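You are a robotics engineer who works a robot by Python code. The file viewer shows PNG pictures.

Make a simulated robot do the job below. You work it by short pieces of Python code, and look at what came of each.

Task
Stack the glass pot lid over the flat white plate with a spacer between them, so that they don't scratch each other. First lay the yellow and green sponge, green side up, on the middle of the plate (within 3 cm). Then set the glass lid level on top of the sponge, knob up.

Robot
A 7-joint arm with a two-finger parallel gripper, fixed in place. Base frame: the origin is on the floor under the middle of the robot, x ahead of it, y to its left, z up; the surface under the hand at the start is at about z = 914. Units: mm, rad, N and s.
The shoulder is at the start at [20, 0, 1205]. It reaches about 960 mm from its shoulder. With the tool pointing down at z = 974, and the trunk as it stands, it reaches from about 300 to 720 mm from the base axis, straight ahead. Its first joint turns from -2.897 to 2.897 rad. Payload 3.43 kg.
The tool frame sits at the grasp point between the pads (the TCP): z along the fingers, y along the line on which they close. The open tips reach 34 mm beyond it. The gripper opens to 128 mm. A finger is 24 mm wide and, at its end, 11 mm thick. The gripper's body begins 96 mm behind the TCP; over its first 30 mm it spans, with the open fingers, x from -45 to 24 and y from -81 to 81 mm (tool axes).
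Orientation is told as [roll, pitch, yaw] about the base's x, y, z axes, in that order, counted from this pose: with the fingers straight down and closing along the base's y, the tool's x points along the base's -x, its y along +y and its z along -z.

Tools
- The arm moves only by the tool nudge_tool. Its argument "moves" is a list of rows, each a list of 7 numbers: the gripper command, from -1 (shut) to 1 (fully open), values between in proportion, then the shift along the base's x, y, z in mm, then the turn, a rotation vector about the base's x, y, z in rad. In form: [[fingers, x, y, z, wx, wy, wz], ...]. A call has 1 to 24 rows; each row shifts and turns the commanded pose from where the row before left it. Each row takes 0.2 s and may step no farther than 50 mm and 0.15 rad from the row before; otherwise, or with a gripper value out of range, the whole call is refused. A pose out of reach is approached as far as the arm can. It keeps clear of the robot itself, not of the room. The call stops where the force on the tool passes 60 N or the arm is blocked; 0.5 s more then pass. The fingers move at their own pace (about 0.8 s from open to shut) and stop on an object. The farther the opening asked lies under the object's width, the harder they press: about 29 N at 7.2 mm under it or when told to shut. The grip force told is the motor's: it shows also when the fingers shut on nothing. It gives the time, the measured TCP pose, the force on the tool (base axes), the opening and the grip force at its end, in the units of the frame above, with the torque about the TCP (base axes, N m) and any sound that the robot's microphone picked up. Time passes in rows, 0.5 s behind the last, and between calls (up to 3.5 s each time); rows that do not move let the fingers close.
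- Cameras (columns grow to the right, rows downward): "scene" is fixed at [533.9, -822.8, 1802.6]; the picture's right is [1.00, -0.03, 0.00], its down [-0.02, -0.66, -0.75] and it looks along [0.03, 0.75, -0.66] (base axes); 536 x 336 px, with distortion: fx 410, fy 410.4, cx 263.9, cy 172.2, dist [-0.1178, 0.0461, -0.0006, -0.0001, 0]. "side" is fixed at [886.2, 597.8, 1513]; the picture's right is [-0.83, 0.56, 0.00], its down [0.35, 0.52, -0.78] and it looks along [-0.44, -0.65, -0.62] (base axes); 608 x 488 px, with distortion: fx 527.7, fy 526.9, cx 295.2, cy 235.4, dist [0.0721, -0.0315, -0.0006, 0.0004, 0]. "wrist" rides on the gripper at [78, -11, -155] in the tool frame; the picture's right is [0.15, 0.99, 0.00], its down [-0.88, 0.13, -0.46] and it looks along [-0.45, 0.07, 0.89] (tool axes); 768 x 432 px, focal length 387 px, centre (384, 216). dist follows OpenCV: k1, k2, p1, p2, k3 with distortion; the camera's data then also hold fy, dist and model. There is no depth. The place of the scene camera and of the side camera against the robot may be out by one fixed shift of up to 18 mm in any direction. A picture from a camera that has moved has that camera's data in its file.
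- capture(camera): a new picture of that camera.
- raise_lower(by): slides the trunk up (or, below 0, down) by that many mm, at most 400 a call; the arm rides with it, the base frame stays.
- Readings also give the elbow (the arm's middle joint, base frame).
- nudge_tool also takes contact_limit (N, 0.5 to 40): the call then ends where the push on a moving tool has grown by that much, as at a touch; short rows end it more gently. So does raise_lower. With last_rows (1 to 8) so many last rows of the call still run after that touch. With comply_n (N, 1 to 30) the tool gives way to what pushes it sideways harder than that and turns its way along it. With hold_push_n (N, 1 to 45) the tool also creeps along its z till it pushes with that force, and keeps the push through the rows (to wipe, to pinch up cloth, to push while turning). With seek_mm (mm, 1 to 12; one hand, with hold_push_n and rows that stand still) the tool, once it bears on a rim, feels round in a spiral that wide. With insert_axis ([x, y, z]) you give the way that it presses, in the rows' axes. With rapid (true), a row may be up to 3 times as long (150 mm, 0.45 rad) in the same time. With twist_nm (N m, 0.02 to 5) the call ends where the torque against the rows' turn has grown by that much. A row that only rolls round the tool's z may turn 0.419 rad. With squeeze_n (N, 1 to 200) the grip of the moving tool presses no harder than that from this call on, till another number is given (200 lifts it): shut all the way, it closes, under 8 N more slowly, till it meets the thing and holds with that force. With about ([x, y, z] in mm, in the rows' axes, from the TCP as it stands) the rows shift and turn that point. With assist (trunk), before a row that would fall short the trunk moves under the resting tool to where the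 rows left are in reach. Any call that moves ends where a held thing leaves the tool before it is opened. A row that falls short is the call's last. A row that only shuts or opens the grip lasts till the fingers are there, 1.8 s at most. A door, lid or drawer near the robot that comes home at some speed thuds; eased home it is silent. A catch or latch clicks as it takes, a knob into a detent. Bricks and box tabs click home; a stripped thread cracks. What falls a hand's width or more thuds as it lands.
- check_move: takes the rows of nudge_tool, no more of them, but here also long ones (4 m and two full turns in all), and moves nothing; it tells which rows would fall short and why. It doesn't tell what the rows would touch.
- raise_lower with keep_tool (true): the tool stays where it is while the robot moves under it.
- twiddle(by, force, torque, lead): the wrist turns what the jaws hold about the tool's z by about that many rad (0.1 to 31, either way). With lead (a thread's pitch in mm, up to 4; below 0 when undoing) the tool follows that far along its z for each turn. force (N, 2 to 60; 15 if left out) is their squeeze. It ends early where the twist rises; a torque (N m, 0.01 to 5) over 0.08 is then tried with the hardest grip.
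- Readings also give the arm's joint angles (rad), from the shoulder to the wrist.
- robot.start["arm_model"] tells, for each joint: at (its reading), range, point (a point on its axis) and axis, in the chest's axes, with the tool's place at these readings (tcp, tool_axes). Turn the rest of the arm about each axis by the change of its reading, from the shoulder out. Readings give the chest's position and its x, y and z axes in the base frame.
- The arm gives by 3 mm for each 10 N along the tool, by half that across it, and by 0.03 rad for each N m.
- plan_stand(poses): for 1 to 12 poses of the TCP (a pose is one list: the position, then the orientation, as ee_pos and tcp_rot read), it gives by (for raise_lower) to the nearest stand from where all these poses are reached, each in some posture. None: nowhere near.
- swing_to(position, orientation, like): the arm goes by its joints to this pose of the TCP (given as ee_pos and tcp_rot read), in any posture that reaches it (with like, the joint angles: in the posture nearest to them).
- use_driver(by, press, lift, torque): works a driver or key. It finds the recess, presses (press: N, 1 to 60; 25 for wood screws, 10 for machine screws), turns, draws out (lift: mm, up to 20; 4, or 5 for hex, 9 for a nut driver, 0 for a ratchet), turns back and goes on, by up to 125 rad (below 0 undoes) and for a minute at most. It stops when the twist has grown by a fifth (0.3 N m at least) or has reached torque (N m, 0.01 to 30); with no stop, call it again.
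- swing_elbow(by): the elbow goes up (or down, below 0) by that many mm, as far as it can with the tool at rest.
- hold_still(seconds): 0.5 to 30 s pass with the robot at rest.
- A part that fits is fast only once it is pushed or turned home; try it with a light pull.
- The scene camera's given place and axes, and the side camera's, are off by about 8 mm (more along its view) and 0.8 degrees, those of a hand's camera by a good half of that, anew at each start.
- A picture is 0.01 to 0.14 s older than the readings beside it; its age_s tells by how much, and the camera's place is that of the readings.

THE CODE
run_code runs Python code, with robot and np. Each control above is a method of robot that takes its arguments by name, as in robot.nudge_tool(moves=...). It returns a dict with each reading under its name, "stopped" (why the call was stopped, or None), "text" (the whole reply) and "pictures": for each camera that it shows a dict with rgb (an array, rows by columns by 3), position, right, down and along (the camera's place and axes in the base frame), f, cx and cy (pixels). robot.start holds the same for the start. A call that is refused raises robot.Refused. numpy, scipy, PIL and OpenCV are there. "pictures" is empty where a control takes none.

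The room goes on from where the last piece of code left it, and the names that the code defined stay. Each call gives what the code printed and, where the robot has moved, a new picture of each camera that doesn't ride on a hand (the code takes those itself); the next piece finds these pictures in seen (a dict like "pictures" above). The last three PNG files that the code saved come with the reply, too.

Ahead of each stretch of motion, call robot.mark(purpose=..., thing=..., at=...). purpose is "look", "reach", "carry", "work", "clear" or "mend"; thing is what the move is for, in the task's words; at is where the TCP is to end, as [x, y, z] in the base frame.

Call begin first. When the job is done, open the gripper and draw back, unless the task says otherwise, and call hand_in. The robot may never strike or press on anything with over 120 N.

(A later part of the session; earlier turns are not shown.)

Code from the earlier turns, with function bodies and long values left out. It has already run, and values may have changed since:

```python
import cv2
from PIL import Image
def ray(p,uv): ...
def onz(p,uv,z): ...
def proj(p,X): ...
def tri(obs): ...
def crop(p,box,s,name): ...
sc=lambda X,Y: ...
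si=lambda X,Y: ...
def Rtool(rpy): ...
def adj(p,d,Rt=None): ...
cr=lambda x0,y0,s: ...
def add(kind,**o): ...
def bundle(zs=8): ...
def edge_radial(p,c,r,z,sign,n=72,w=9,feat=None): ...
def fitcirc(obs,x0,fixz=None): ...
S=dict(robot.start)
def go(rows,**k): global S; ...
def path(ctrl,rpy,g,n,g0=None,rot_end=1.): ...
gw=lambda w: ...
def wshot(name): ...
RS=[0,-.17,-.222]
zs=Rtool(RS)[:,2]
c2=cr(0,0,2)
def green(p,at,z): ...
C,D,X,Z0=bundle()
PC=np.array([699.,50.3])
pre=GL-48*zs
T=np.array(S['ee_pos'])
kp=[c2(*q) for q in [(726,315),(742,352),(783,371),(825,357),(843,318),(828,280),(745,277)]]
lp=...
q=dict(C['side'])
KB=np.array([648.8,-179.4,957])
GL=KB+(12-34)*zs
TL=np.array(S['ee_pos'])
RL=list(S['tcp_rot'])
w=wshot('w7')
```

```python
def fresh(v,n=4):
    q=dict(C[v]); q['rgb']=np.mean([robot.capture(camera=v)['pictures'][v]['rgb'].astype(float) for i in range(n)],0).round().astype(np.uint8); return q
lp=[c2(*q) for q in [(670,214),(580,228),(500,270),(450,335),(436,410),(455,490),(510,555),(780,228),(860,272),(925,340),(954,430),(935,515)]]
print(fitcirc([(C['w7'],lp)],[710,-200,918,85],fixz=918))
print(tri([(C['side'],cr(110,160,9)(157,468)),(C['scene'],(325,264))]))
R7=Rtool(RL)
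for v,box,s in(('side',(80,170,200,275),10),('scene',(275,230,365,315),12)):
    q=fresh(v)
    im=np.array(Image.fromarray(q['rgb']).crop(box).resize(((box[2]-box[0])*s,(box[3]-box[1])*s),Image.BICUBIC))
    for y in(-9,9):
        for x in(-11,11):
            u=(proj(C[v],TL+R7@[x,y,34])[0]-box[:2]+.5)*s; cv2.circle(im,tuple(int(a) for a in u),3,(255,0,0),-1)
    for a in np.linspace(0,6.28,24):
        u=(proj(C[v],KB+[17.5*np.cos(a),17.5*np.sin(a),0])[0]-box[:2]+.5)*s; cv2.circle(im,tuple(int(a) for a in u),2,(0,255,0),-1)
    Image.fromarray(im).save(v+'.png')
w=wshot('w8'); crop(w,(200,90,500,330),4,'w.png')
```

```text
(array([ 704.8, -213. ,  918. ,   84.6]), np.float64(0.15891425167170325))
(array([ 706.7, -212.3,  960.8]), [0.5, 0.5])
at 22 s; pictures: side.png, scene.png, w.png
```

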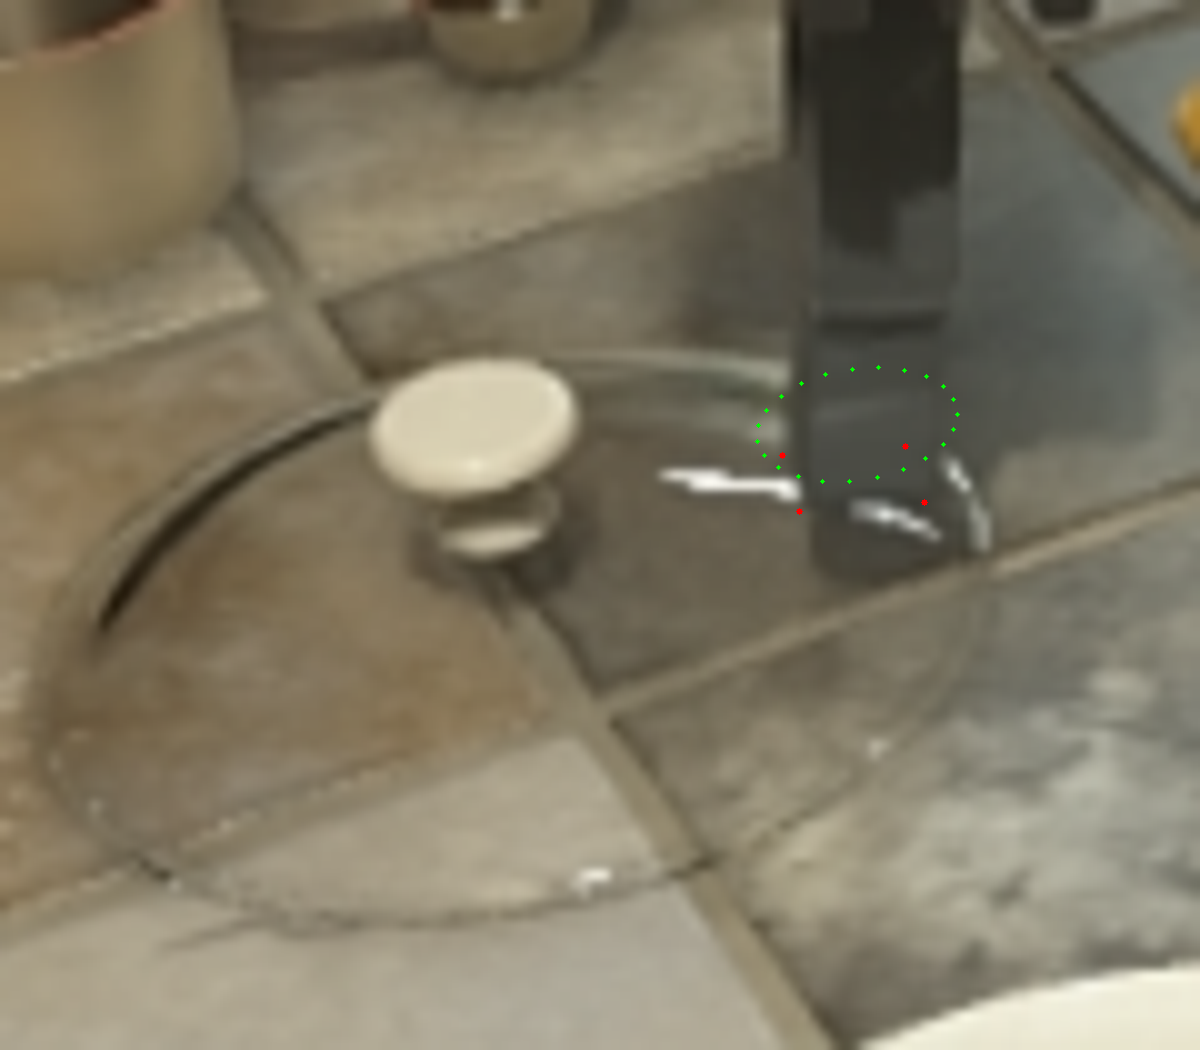

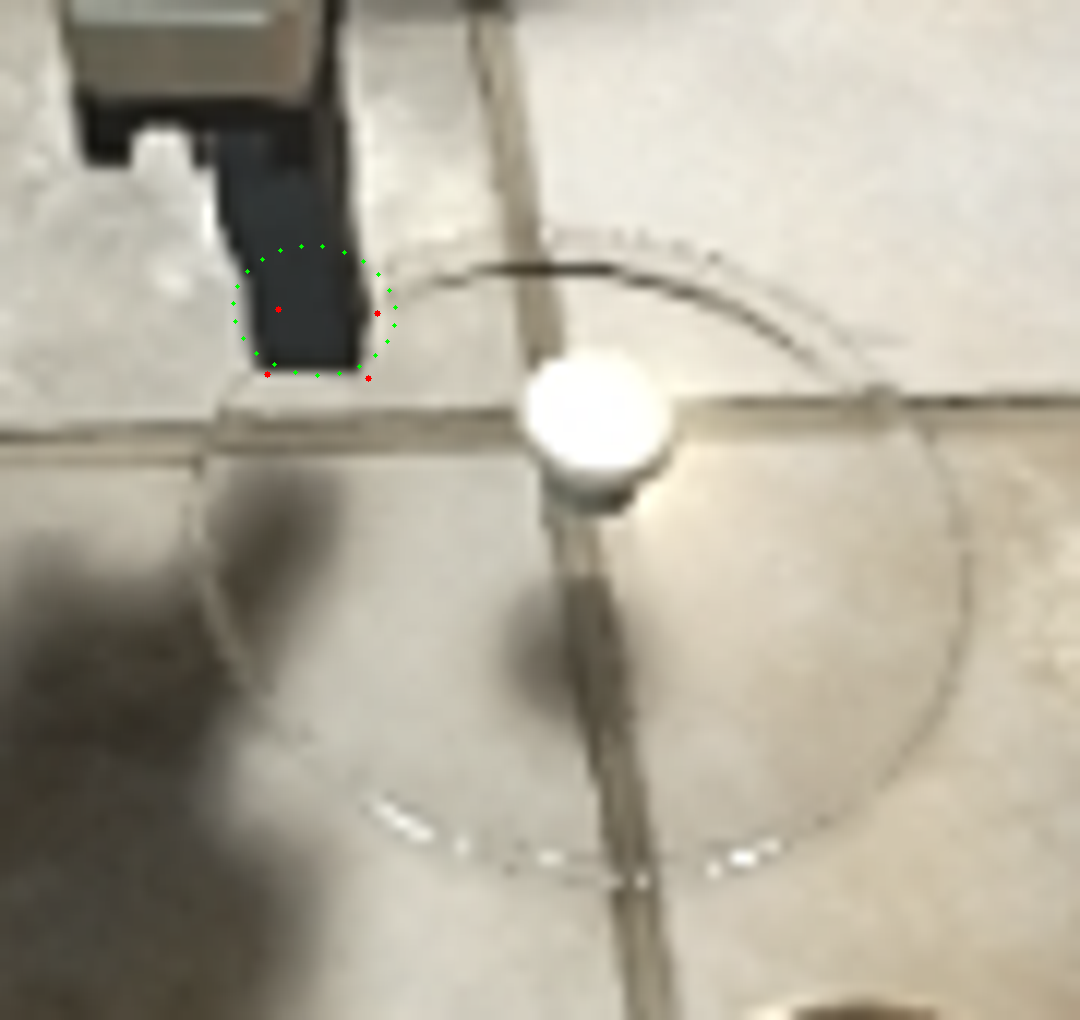

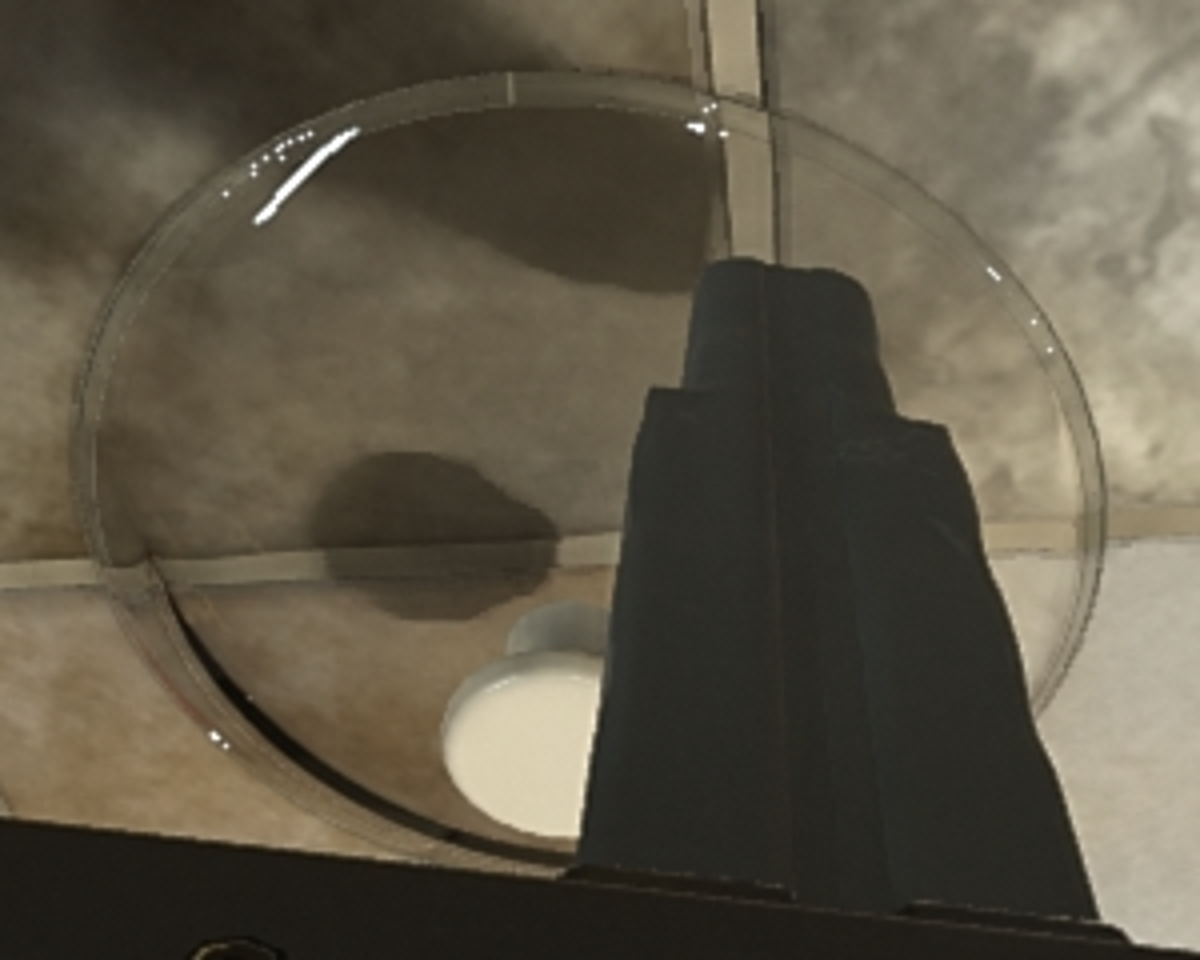

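```python
RK=[0,-.21,-.222]; zk=Rtool(RK)[:,2]
KB=np.array([706.2,-212.6,957]); GL=KB+(12-34)*zk
T=np.array(S['ee_pos'])
rows=path([T+[3,-5,42],GL-42*zk,GL],RK,gw(60),9)
print(robot.check_move(moves=np.array(rows).tolist()+[[0,0,0,70,0,0,0],[0,-7,263,0,0,0,0],[0,0,0,-50,0,0,0]])['text'],robot.plan_stand(poses=[[*GL,*RK]])['text'])
robot.mark(purpose='mend',thing='glass pot lid',at=GL.tolist())
go(rows)
w=wshot('w9'); crop(w,(0,0,768,432),2,'w.png')
crop(fresh('side'),(80,170,200,275),9,'a.png');crop(fresh('scene'),(275,230,365,315),10,'b.png')
```

```text
every row is in reach by: 0.0
clock: 24.4
ee_pos: [700.2, -211.4, 976.2]
tcp_rot: [0.004, -0.203, -0.225]
force: [0.7, -0.8, -0.6]
wrist_torque: [-0.05, 0.0, -0.01]
grip_width: 59.9
finger_force: 0.1
joint angles: [0.386, 1.075, 0.169, 0.958, -0.162, 0.916, -0.01]
elbow: [330.9, -119.1, 1346.3]
joints allow a turn about the tool's z of: [3.316, -3.316]
trunk travel left (down, up): [-268.0, 56.0]
chest position: [1.4, 0.1, 1204.4]
chest axes: [[1.0, 0.0, -0.0001], [0.0, 1.0, 0.0], [0.0001, 0.0, 1.0]]
at 24 s; pictures: scene, side, w.png, a.png, b.png
```

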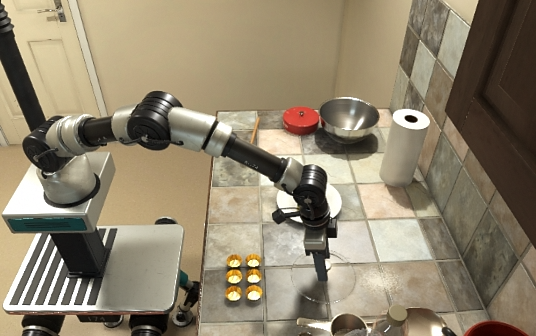

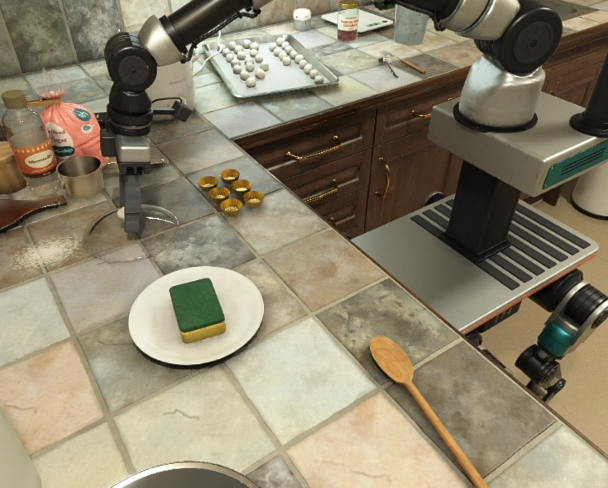

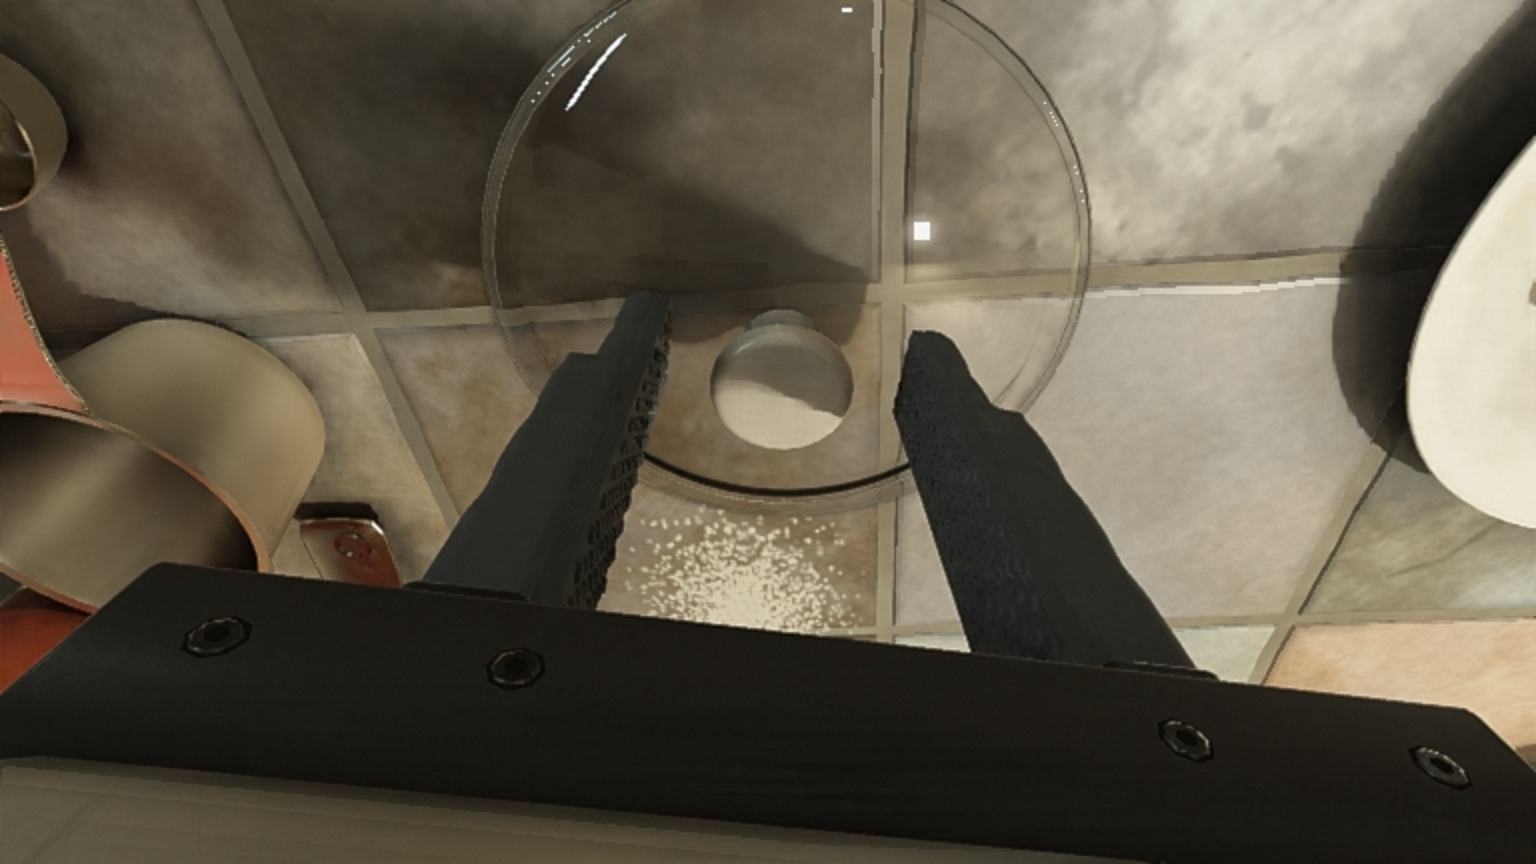

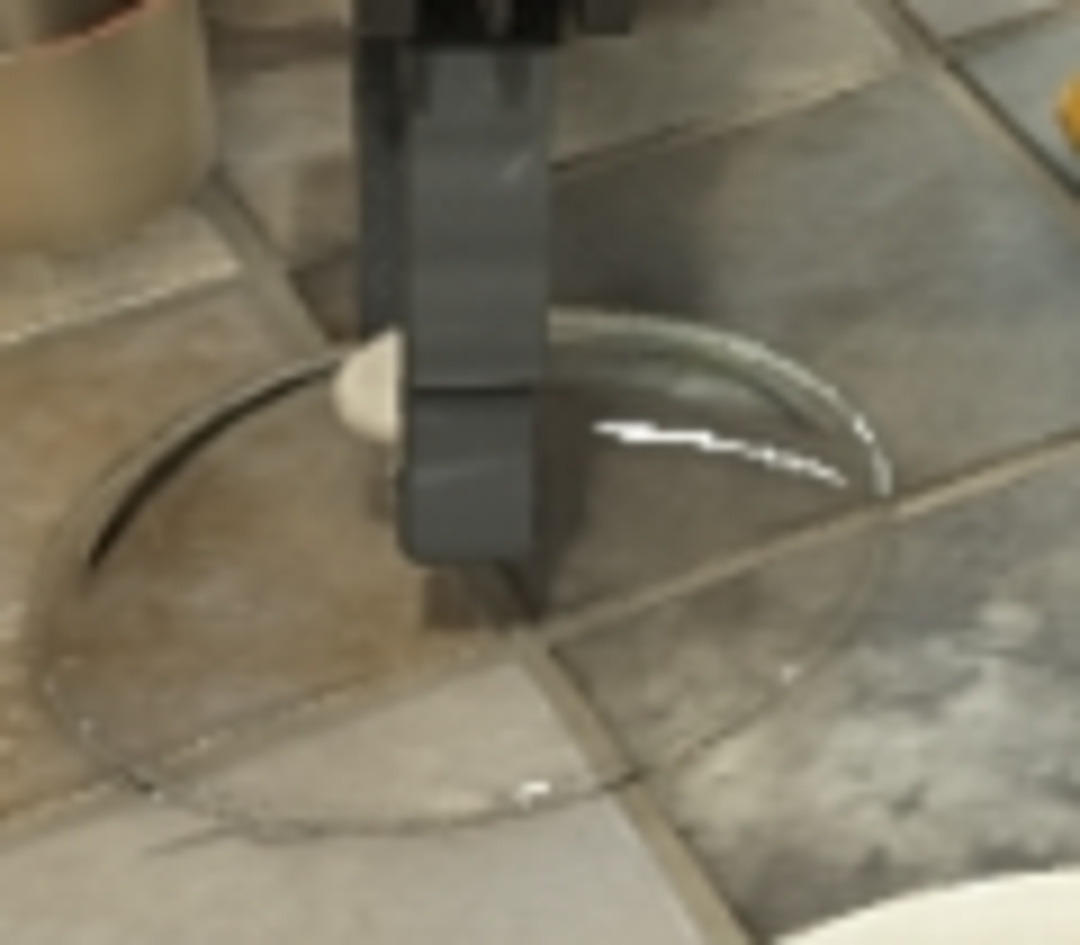

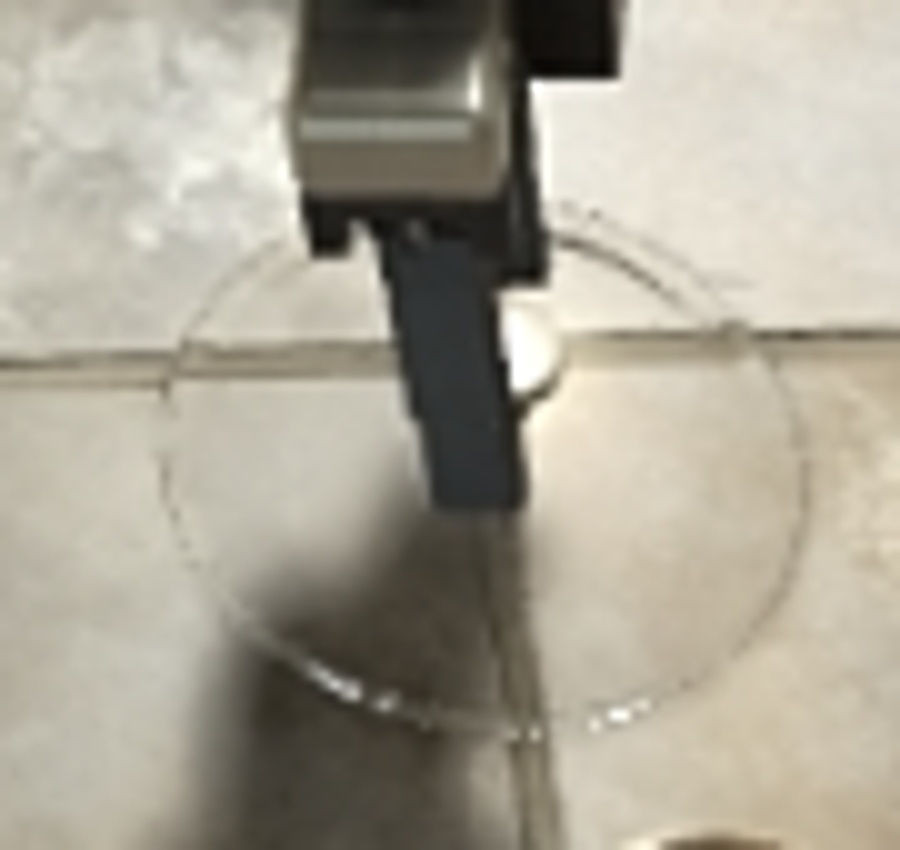

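```python
T=np.array(S['ee_pos']);R9=Rtool(S['tcp_rot'])
kp=[c2(*q) for q in [(710,385),(730,430),(781,450),(832,433),(854,387),(838,348),(728,346)]]
k,e=fitcirc([(C['w9'],kp)],[706,-212,957,17],fixz=957.5);print(k,e)
print('knob in tool',R9.T@(np.r_[k[:2],957.5]-T), R9.T@(np.array([706.7,-212.3,957.5])-T))
print(proj(C['w9'],[T+R9@[x,30,34] for x in(11,0,-11)])*2+.5)
lp=[c2(*q) for q in [(620,3),(550,60),(500,135),(481,230),(497,325),(530,395),(780,514),(880,502),(1040,395),(1075,330),(1092,240),(1065,120),(1010,45),(955,3)]]
print(fitcirc([(C['w9'],lp)],[706,-212,918,85],fixz=918))
```

```text
[ 706.8 -213.   960.3   18. ] 0.2612631323913668
knob in tool [-2.8 -0.2 19.7] [-2.6  0.5 19.6]
[[906.4 335.8]
 [896.8 375.1]
 [887.6 412.4]]
(array([ 704.7, -213. ,  918. ,   84. ]), np.float64(0.19538027653511847))
at 24 s; pictures: none, as the robot has not moved
```

```python
robot.mark(purpose='mend',thing='glass pot lid',at=(T+[2.2,-.5,1]).tolist())
go([[gw(50),1.2,-.3,.5,0,0,0],[gw(44),1,-.2,.5,0,0,0]]+[[gw(x),0,0,0,0,0,0] for x in(39,35,31,26)],squeeze_n=20)
TL=np.array(S['ee_pos']); RL=list(S['tcp_rot'])
w=wshot('w10'); crop(w,(0,0,768,432),2,'w.png')
crop(fresh('side'),(80,170,200,275),9,'a.png')
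```

```text
clock: 26.4
ee_pos: [703.3, -211.6, 979.1]
tcp_rot: [0.004, -0.203, -0.225]
force: [0.8, 0.4, -0.1]
mean force: [0.03, -0.37, 0.01]
wrist_torque: [-0.01, -0.04, 0.0]
grip_width: 34.6
finger_force: 16.6
joint angles: [0.384, 1.082, 0.169, 0.942, -0.161, 0.925, -0.01]
elbow: [332.4, -120.7, 1341.8]
joints allow a turn about the tool's z of: [3.316, -3.316]
trunk travel left (down, up): [-268.0, 56.0]
chest position: [1.3, 0.1, 1204.3]
chest axes: [[1.0, 0.0, 0.0], [0.0, 1.0, 0.0], [0.0, 0.0, 1.0]]
at 26 s; pictures: scene, side, w.png, a.png
```

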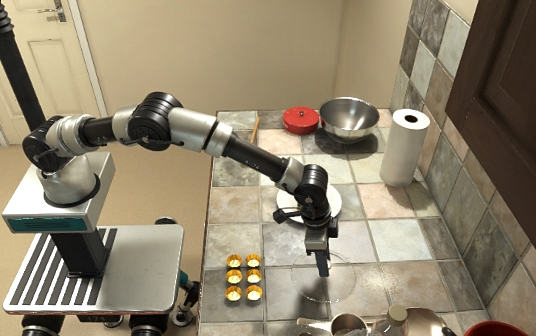

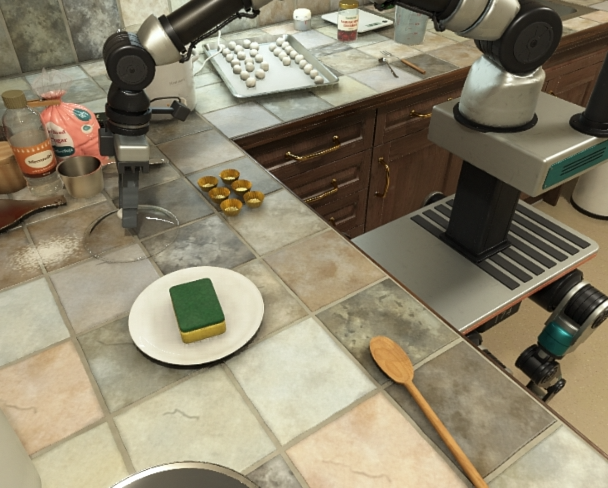

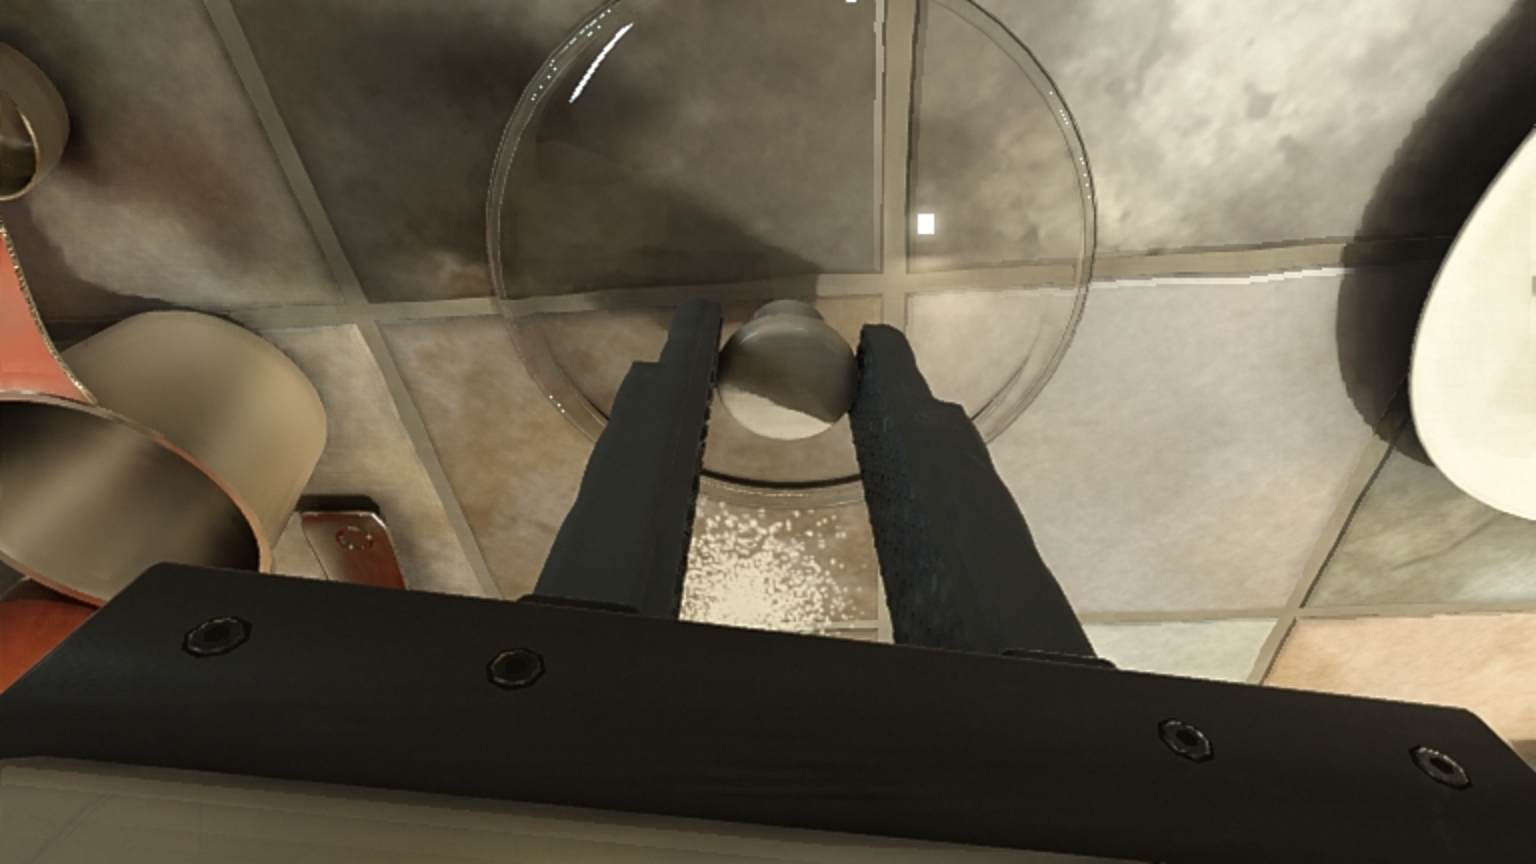

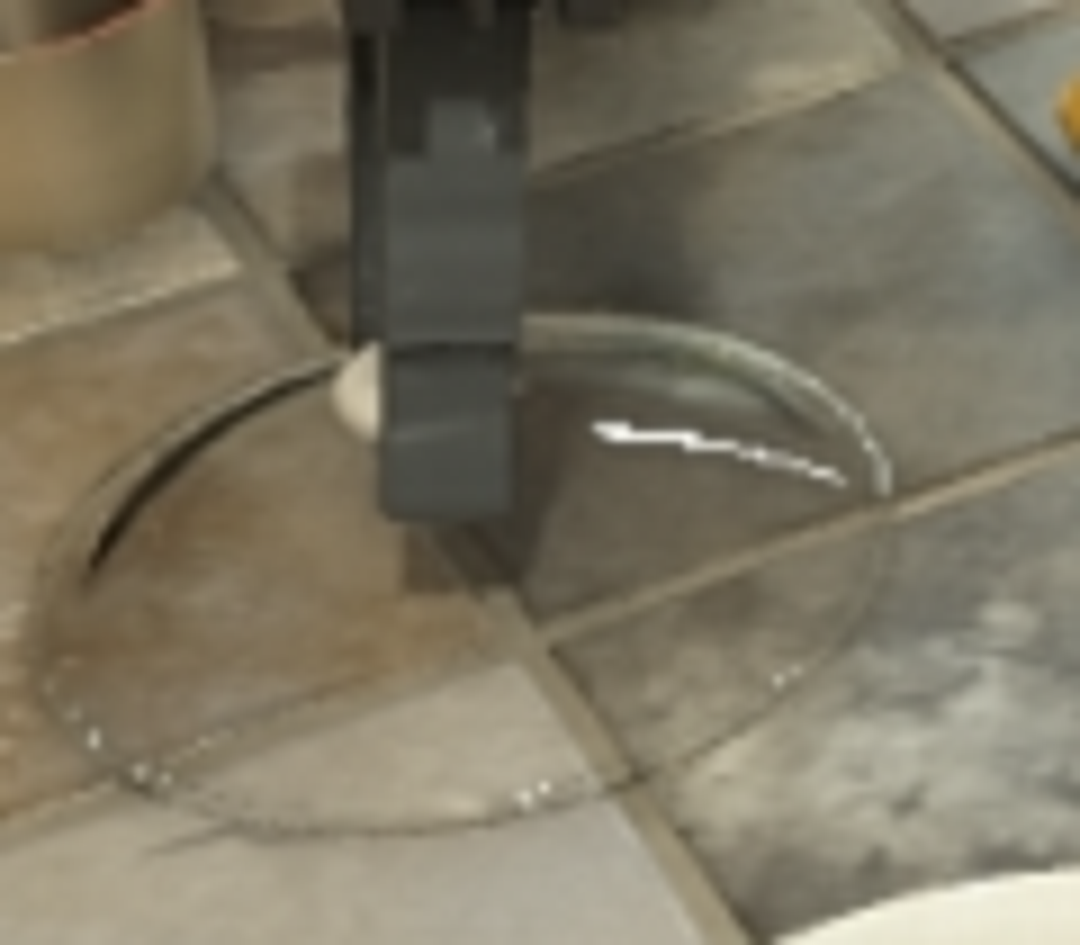

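```python
LC=np.array([706.3,-212.0]); SC=np.array([699.,50.5])
tgt=np.r_[TL[:2]+SC-LC,TL[2]+45]
robot.mark(purpose='carry',thing='glass pot lid',at=[tgt[0],tgt[1],TL[2]+22])
go(path([TL+[0,0,20]],None,-1,4))
if not S['stopped'] and abs(S['grip_width']-34.6)<1.5:
    go(path([TL+[0,20,90],tgt+[0,-10,45],tgt],RL,-1,16))
w=wshot('w11'); crop(w,(0,0,768,432),2,'w.png')
crop(fresh('side'),(110,210,285,380),6,'a.png');crop(fresh('scene'),(265,150,355,235),10,'b.png')
```

```text
clock: 27.7
ee_pos: [703.7, -212.7, 999.6]
tcp_rot: [0.004, -0.203, -0.225]
force: [0.5, 0.3, -3.5]
wrist_torque: [-0.01, 0.01, 0.0]
grip_width: 34.6
finger_force: 16.6
joint angles: [0.384, 1.056, 0.171, 0.932, -0.157, 0.962, -0.014]
elbow: [327.4, -115.0, 1351.1]
joints allow a turn about the tool's z of: [3.316, -3.316]
trunk travel left (down, up): [-268.0, 56.0]
chest position: [1.4, 0.1, 1204.3]
chest axes: [[1.0, 0.0, -0.0001], [0.0, 1.0, 0.0], [0.0001, 0.0, 1.0]]
clock: 31.2
ee_pos: [696.2, 50.7, 1022.7]
tcp_rot: [0.004, -0.203, -0.225]
force: [0.5, 0.0, -3.0]
wrist_torque: [-0.01, 0.02, 0.02]
grip_width: 34.6
finger_force: 17.2
joint angles: [-0.023, 0.899, 0.141, 1.164, -0.222, 0.901, 0.445]
elbow: [324.3, 9.0, 1401.2]
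joints allow a turn about the tool's z of: [3.142, -3.84]
trunk travel left (down, up): [-268.0, 56.0]
chest position: [1.5, 0.1, 1204.2]
chest axes: [[1.0, 0.0, -0.0002], [0.0, 1.0, 0.0], [0.0002, 0.0, 1.0]]
at 31 s; pictures: scene, side, w.png, a.png, b.png
```

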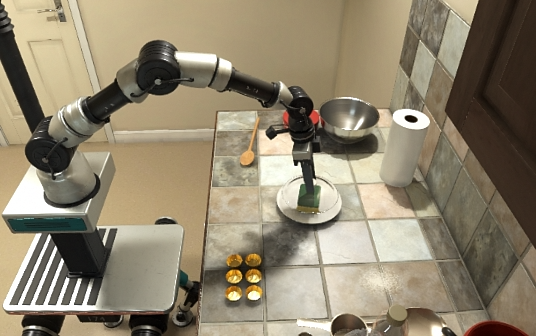

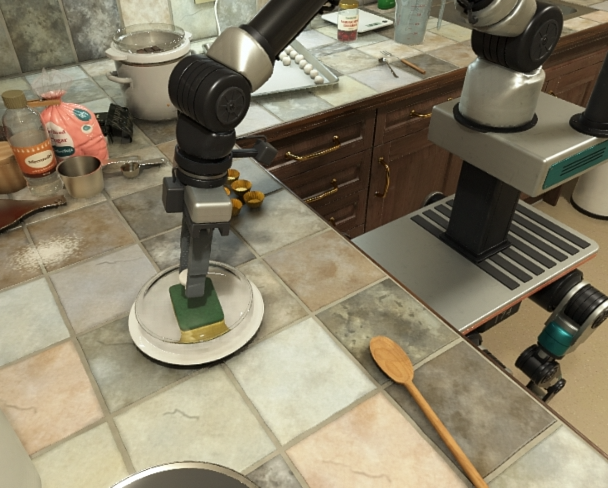

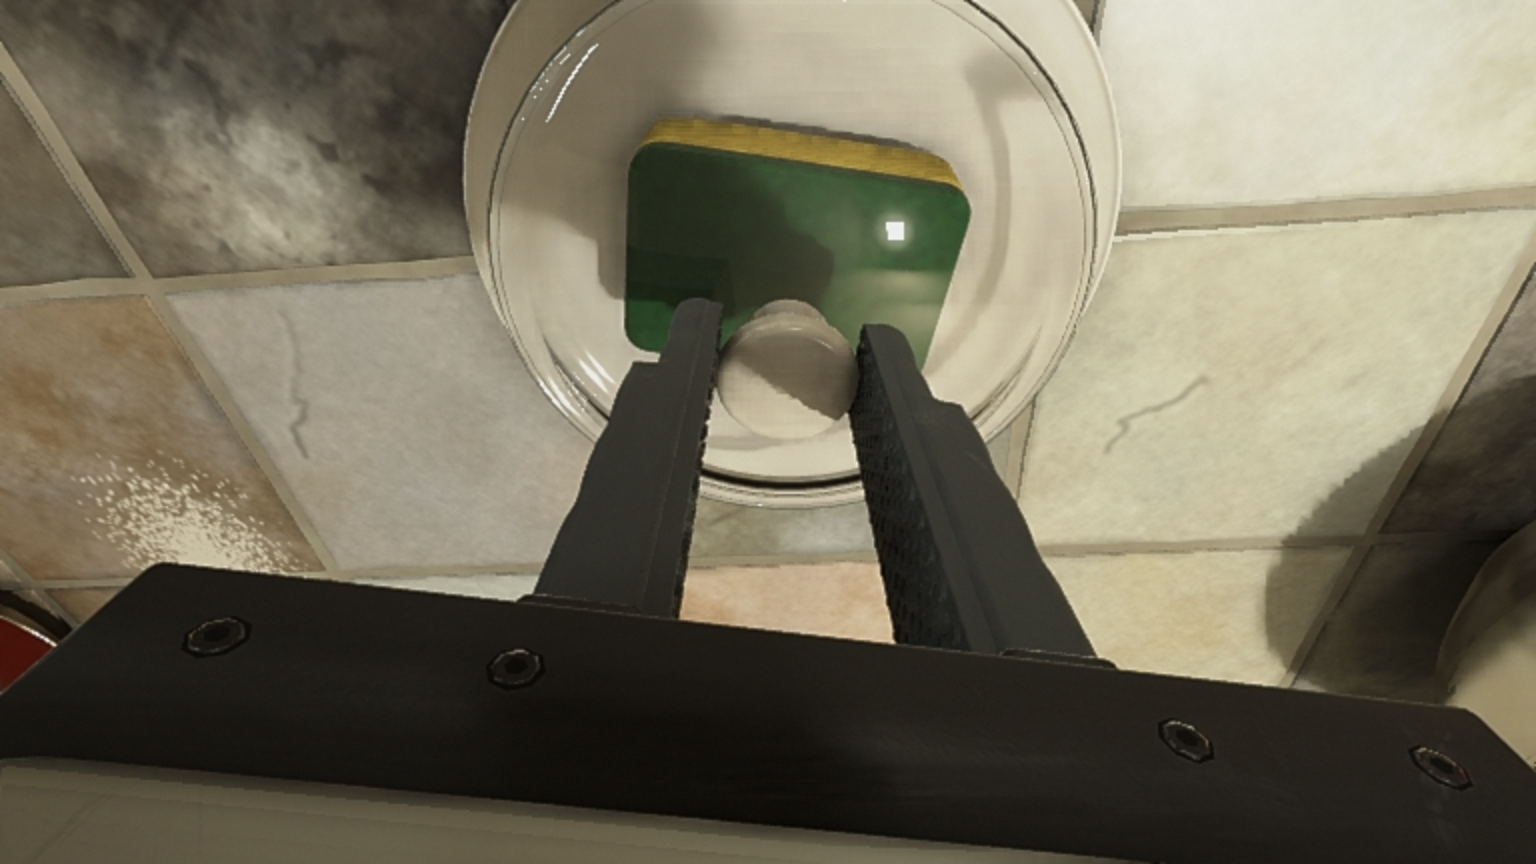

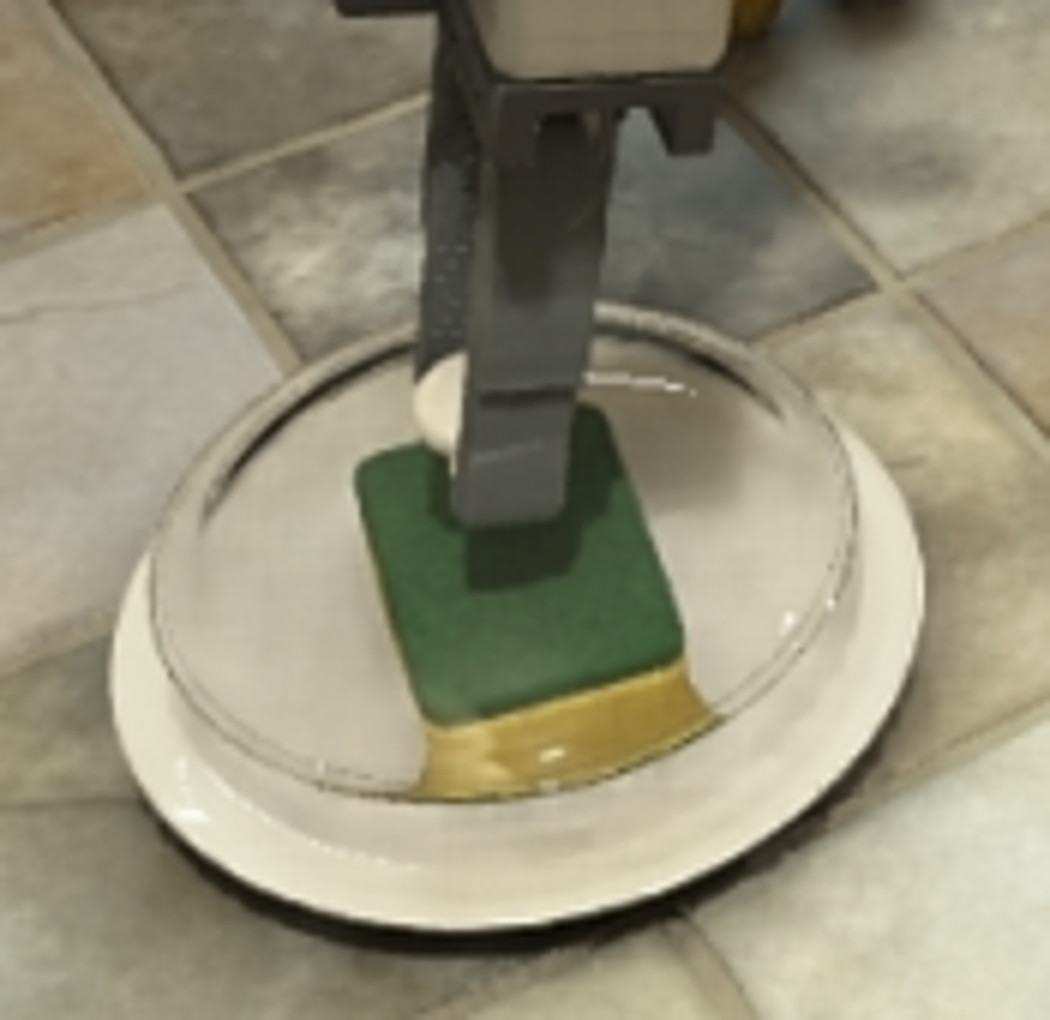

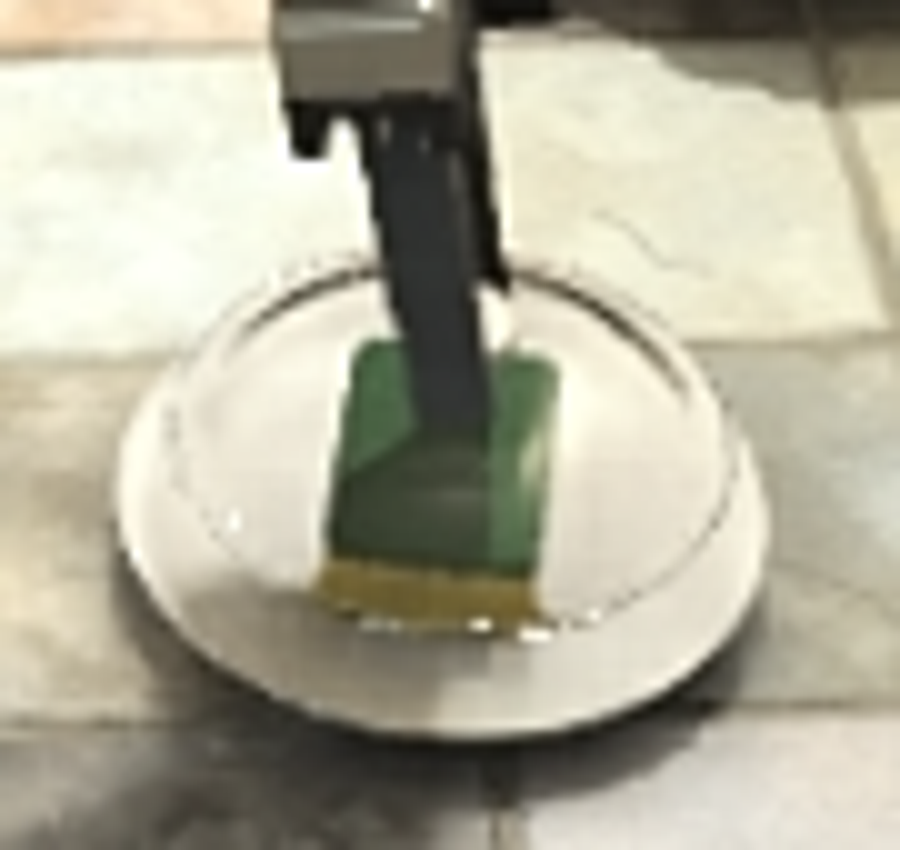

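```python
c6=cr(110,210,6);c10=cr(265,150,10)
ls=[c6(*q) for q in [(149,580),(165,665),(230,745),(330,790),(450,802),(580,783),(700,738),(800,660),(850,580),(858,510),(825,410),(740,335),(610,299),(380,332),(260,400),(180,485)]]
k,e=fitcirc([(C['side'],ls)],[699,50,961,85],fixz=918+S['ee_pos'][2]-TL[2]);print(k,e)
d=SC-k[:2]; print(d)
if np.linalg.norm(d)<3:
    go([[-1,0,0,-4,0,0,0]]*3+[[-1,0,0,-2,0,0,0]]*8,contact_limit=3)
    w=wshot('w12'); crop(w,(0,0,768,432),2,'w.png')
    crop(fresh('side'),(110,210,285,380),6,'a.png');crop(fresh('scene'),(265,150,355,235),10,'b.png')
```

```text
[700.   51.5 961.   85.2] 0.3198946986260083
[-1. -1.]
clock: 33.1
ee_pos: [695.5, 50.1, 1008.9]
tcp_rot: [0.004, -0.203, -0.225]
force: [0.3, 0.5, -1.9]
wrist_torque: [0.0, 0.0, 0.0]
grip_width: 34.6
finger_force: 16.7
joint angles: [-0.024, 0.92, 0.136, 1.168, -0.222, 0.874, 0.447]
elbow: [327.1, 15.2, 1393.0]
joints allow a turn about the tool's z of: [3.142, -3.84]
trunk travel left (down, up): [-268.0, 56.0]
chest position: [1.4, 0.1, 1204.1]
chest axes: [[1.0, 0.0, -0.0001], [0.0, 1.0, 0.0], [0.0001, 0.0, 1.0]]
stopped in row 7: the force on the tool changed by as much as was asked; the commanded pose now lies on the row's line, as far along as the tool got
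at 33 s; pictures: scene, side, w.png, a.png, b.png
```

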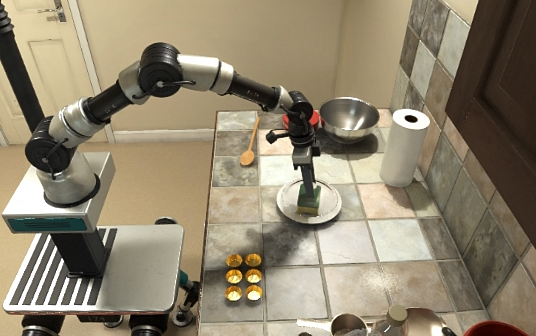

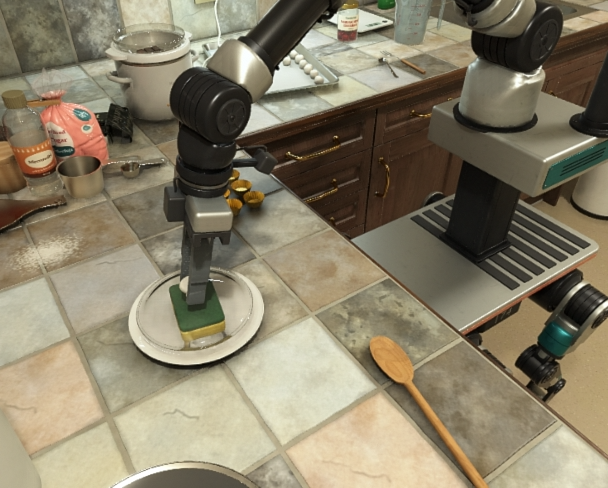

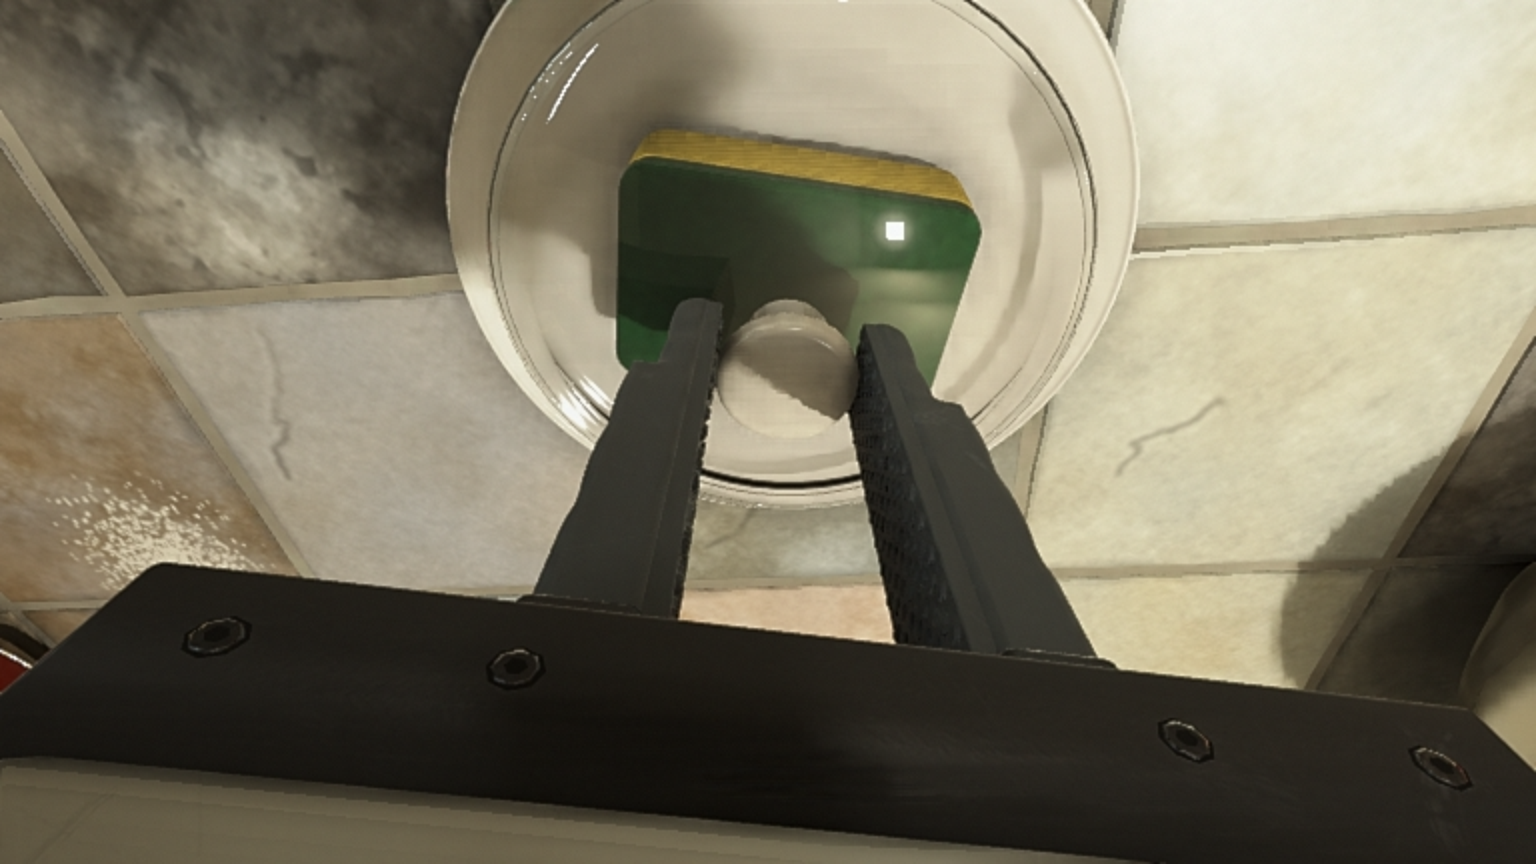

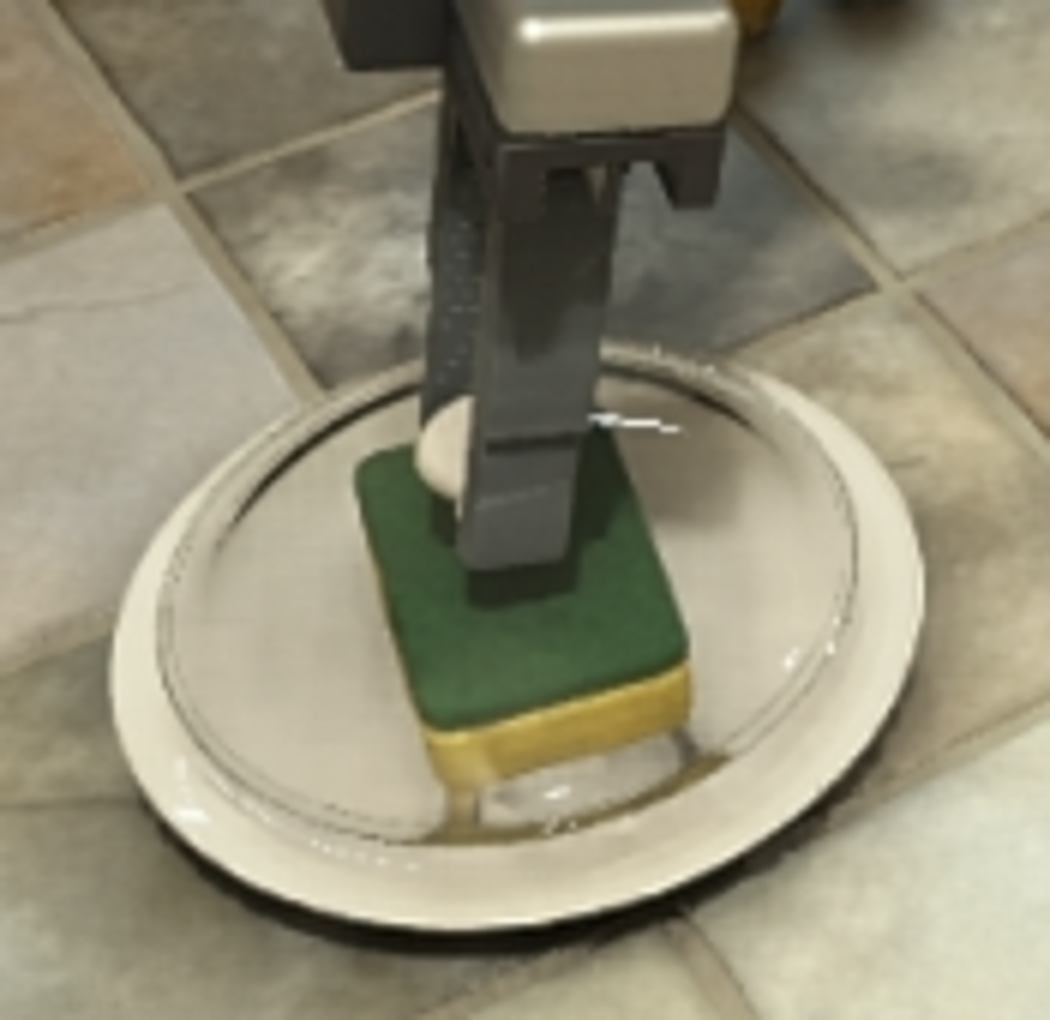

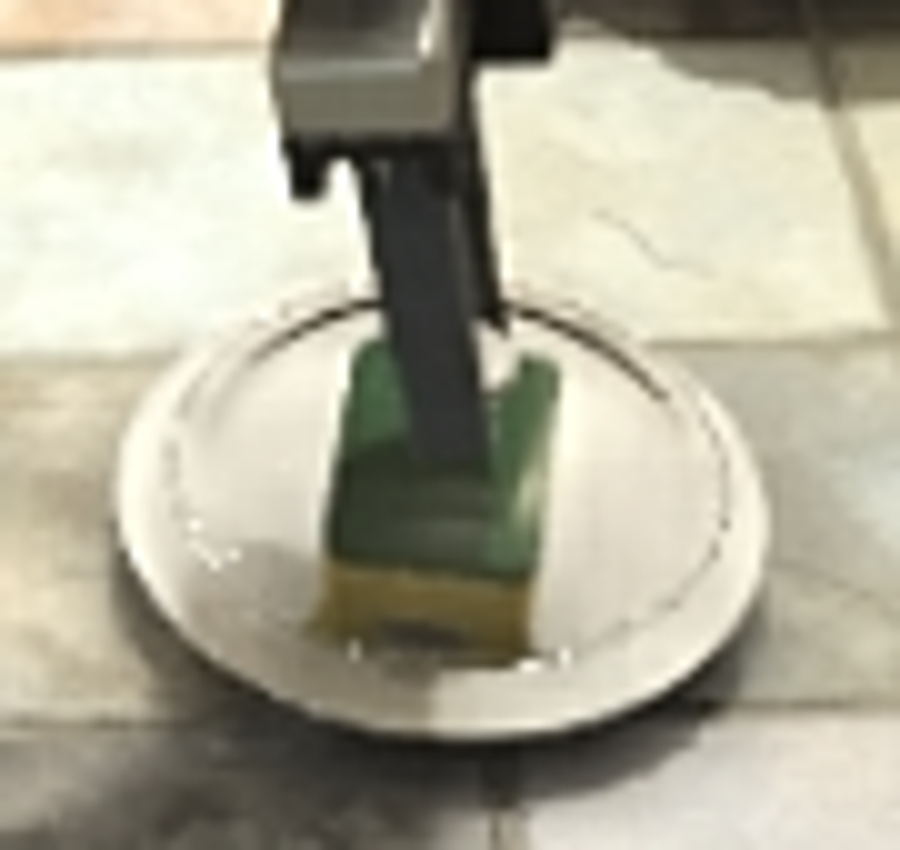

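```python
robot.mark(purpose='carry',thing='glass pot lid',at=(np.array(S['ee_pos'])+[0,0,-2]).tolist())
go([[-1,0,0,-1,0,0,0]]*2+[[-1,0,0,0,0,0,0]]*3)
```

```text
clock: 34.1
ee_pos: [695.2, 51.0, 1008.3]
tcp_rot: [0.004, -0.204, -0.225]
force: [0.7, 0.2, 1.7]
mean force: [0.23, 0.04, 1.41]
wrist_torque: [-0.01, 0.0, -0.01]
grip_width: 34.6
finger_force: 16.9
joint angles: [-0.024, 0.916, 0.136, 1.176, -0.223, 0.869, 0.449]
elbow: [325.9, 10.5, 1394.7]
joints allow a turn about the tool's z of: [3.142, -3.84]
trunk travel left (down, up): [-268.0, 56.0]
chest position: [1.2, 0.1, 1204.2]
chest axes: [[1.0, 0.0, 0.0001], [0.0, 1.0, 0.0], [-0.0001, 0.0, 1.0]]
at 34 s; pictures: scene, side
```

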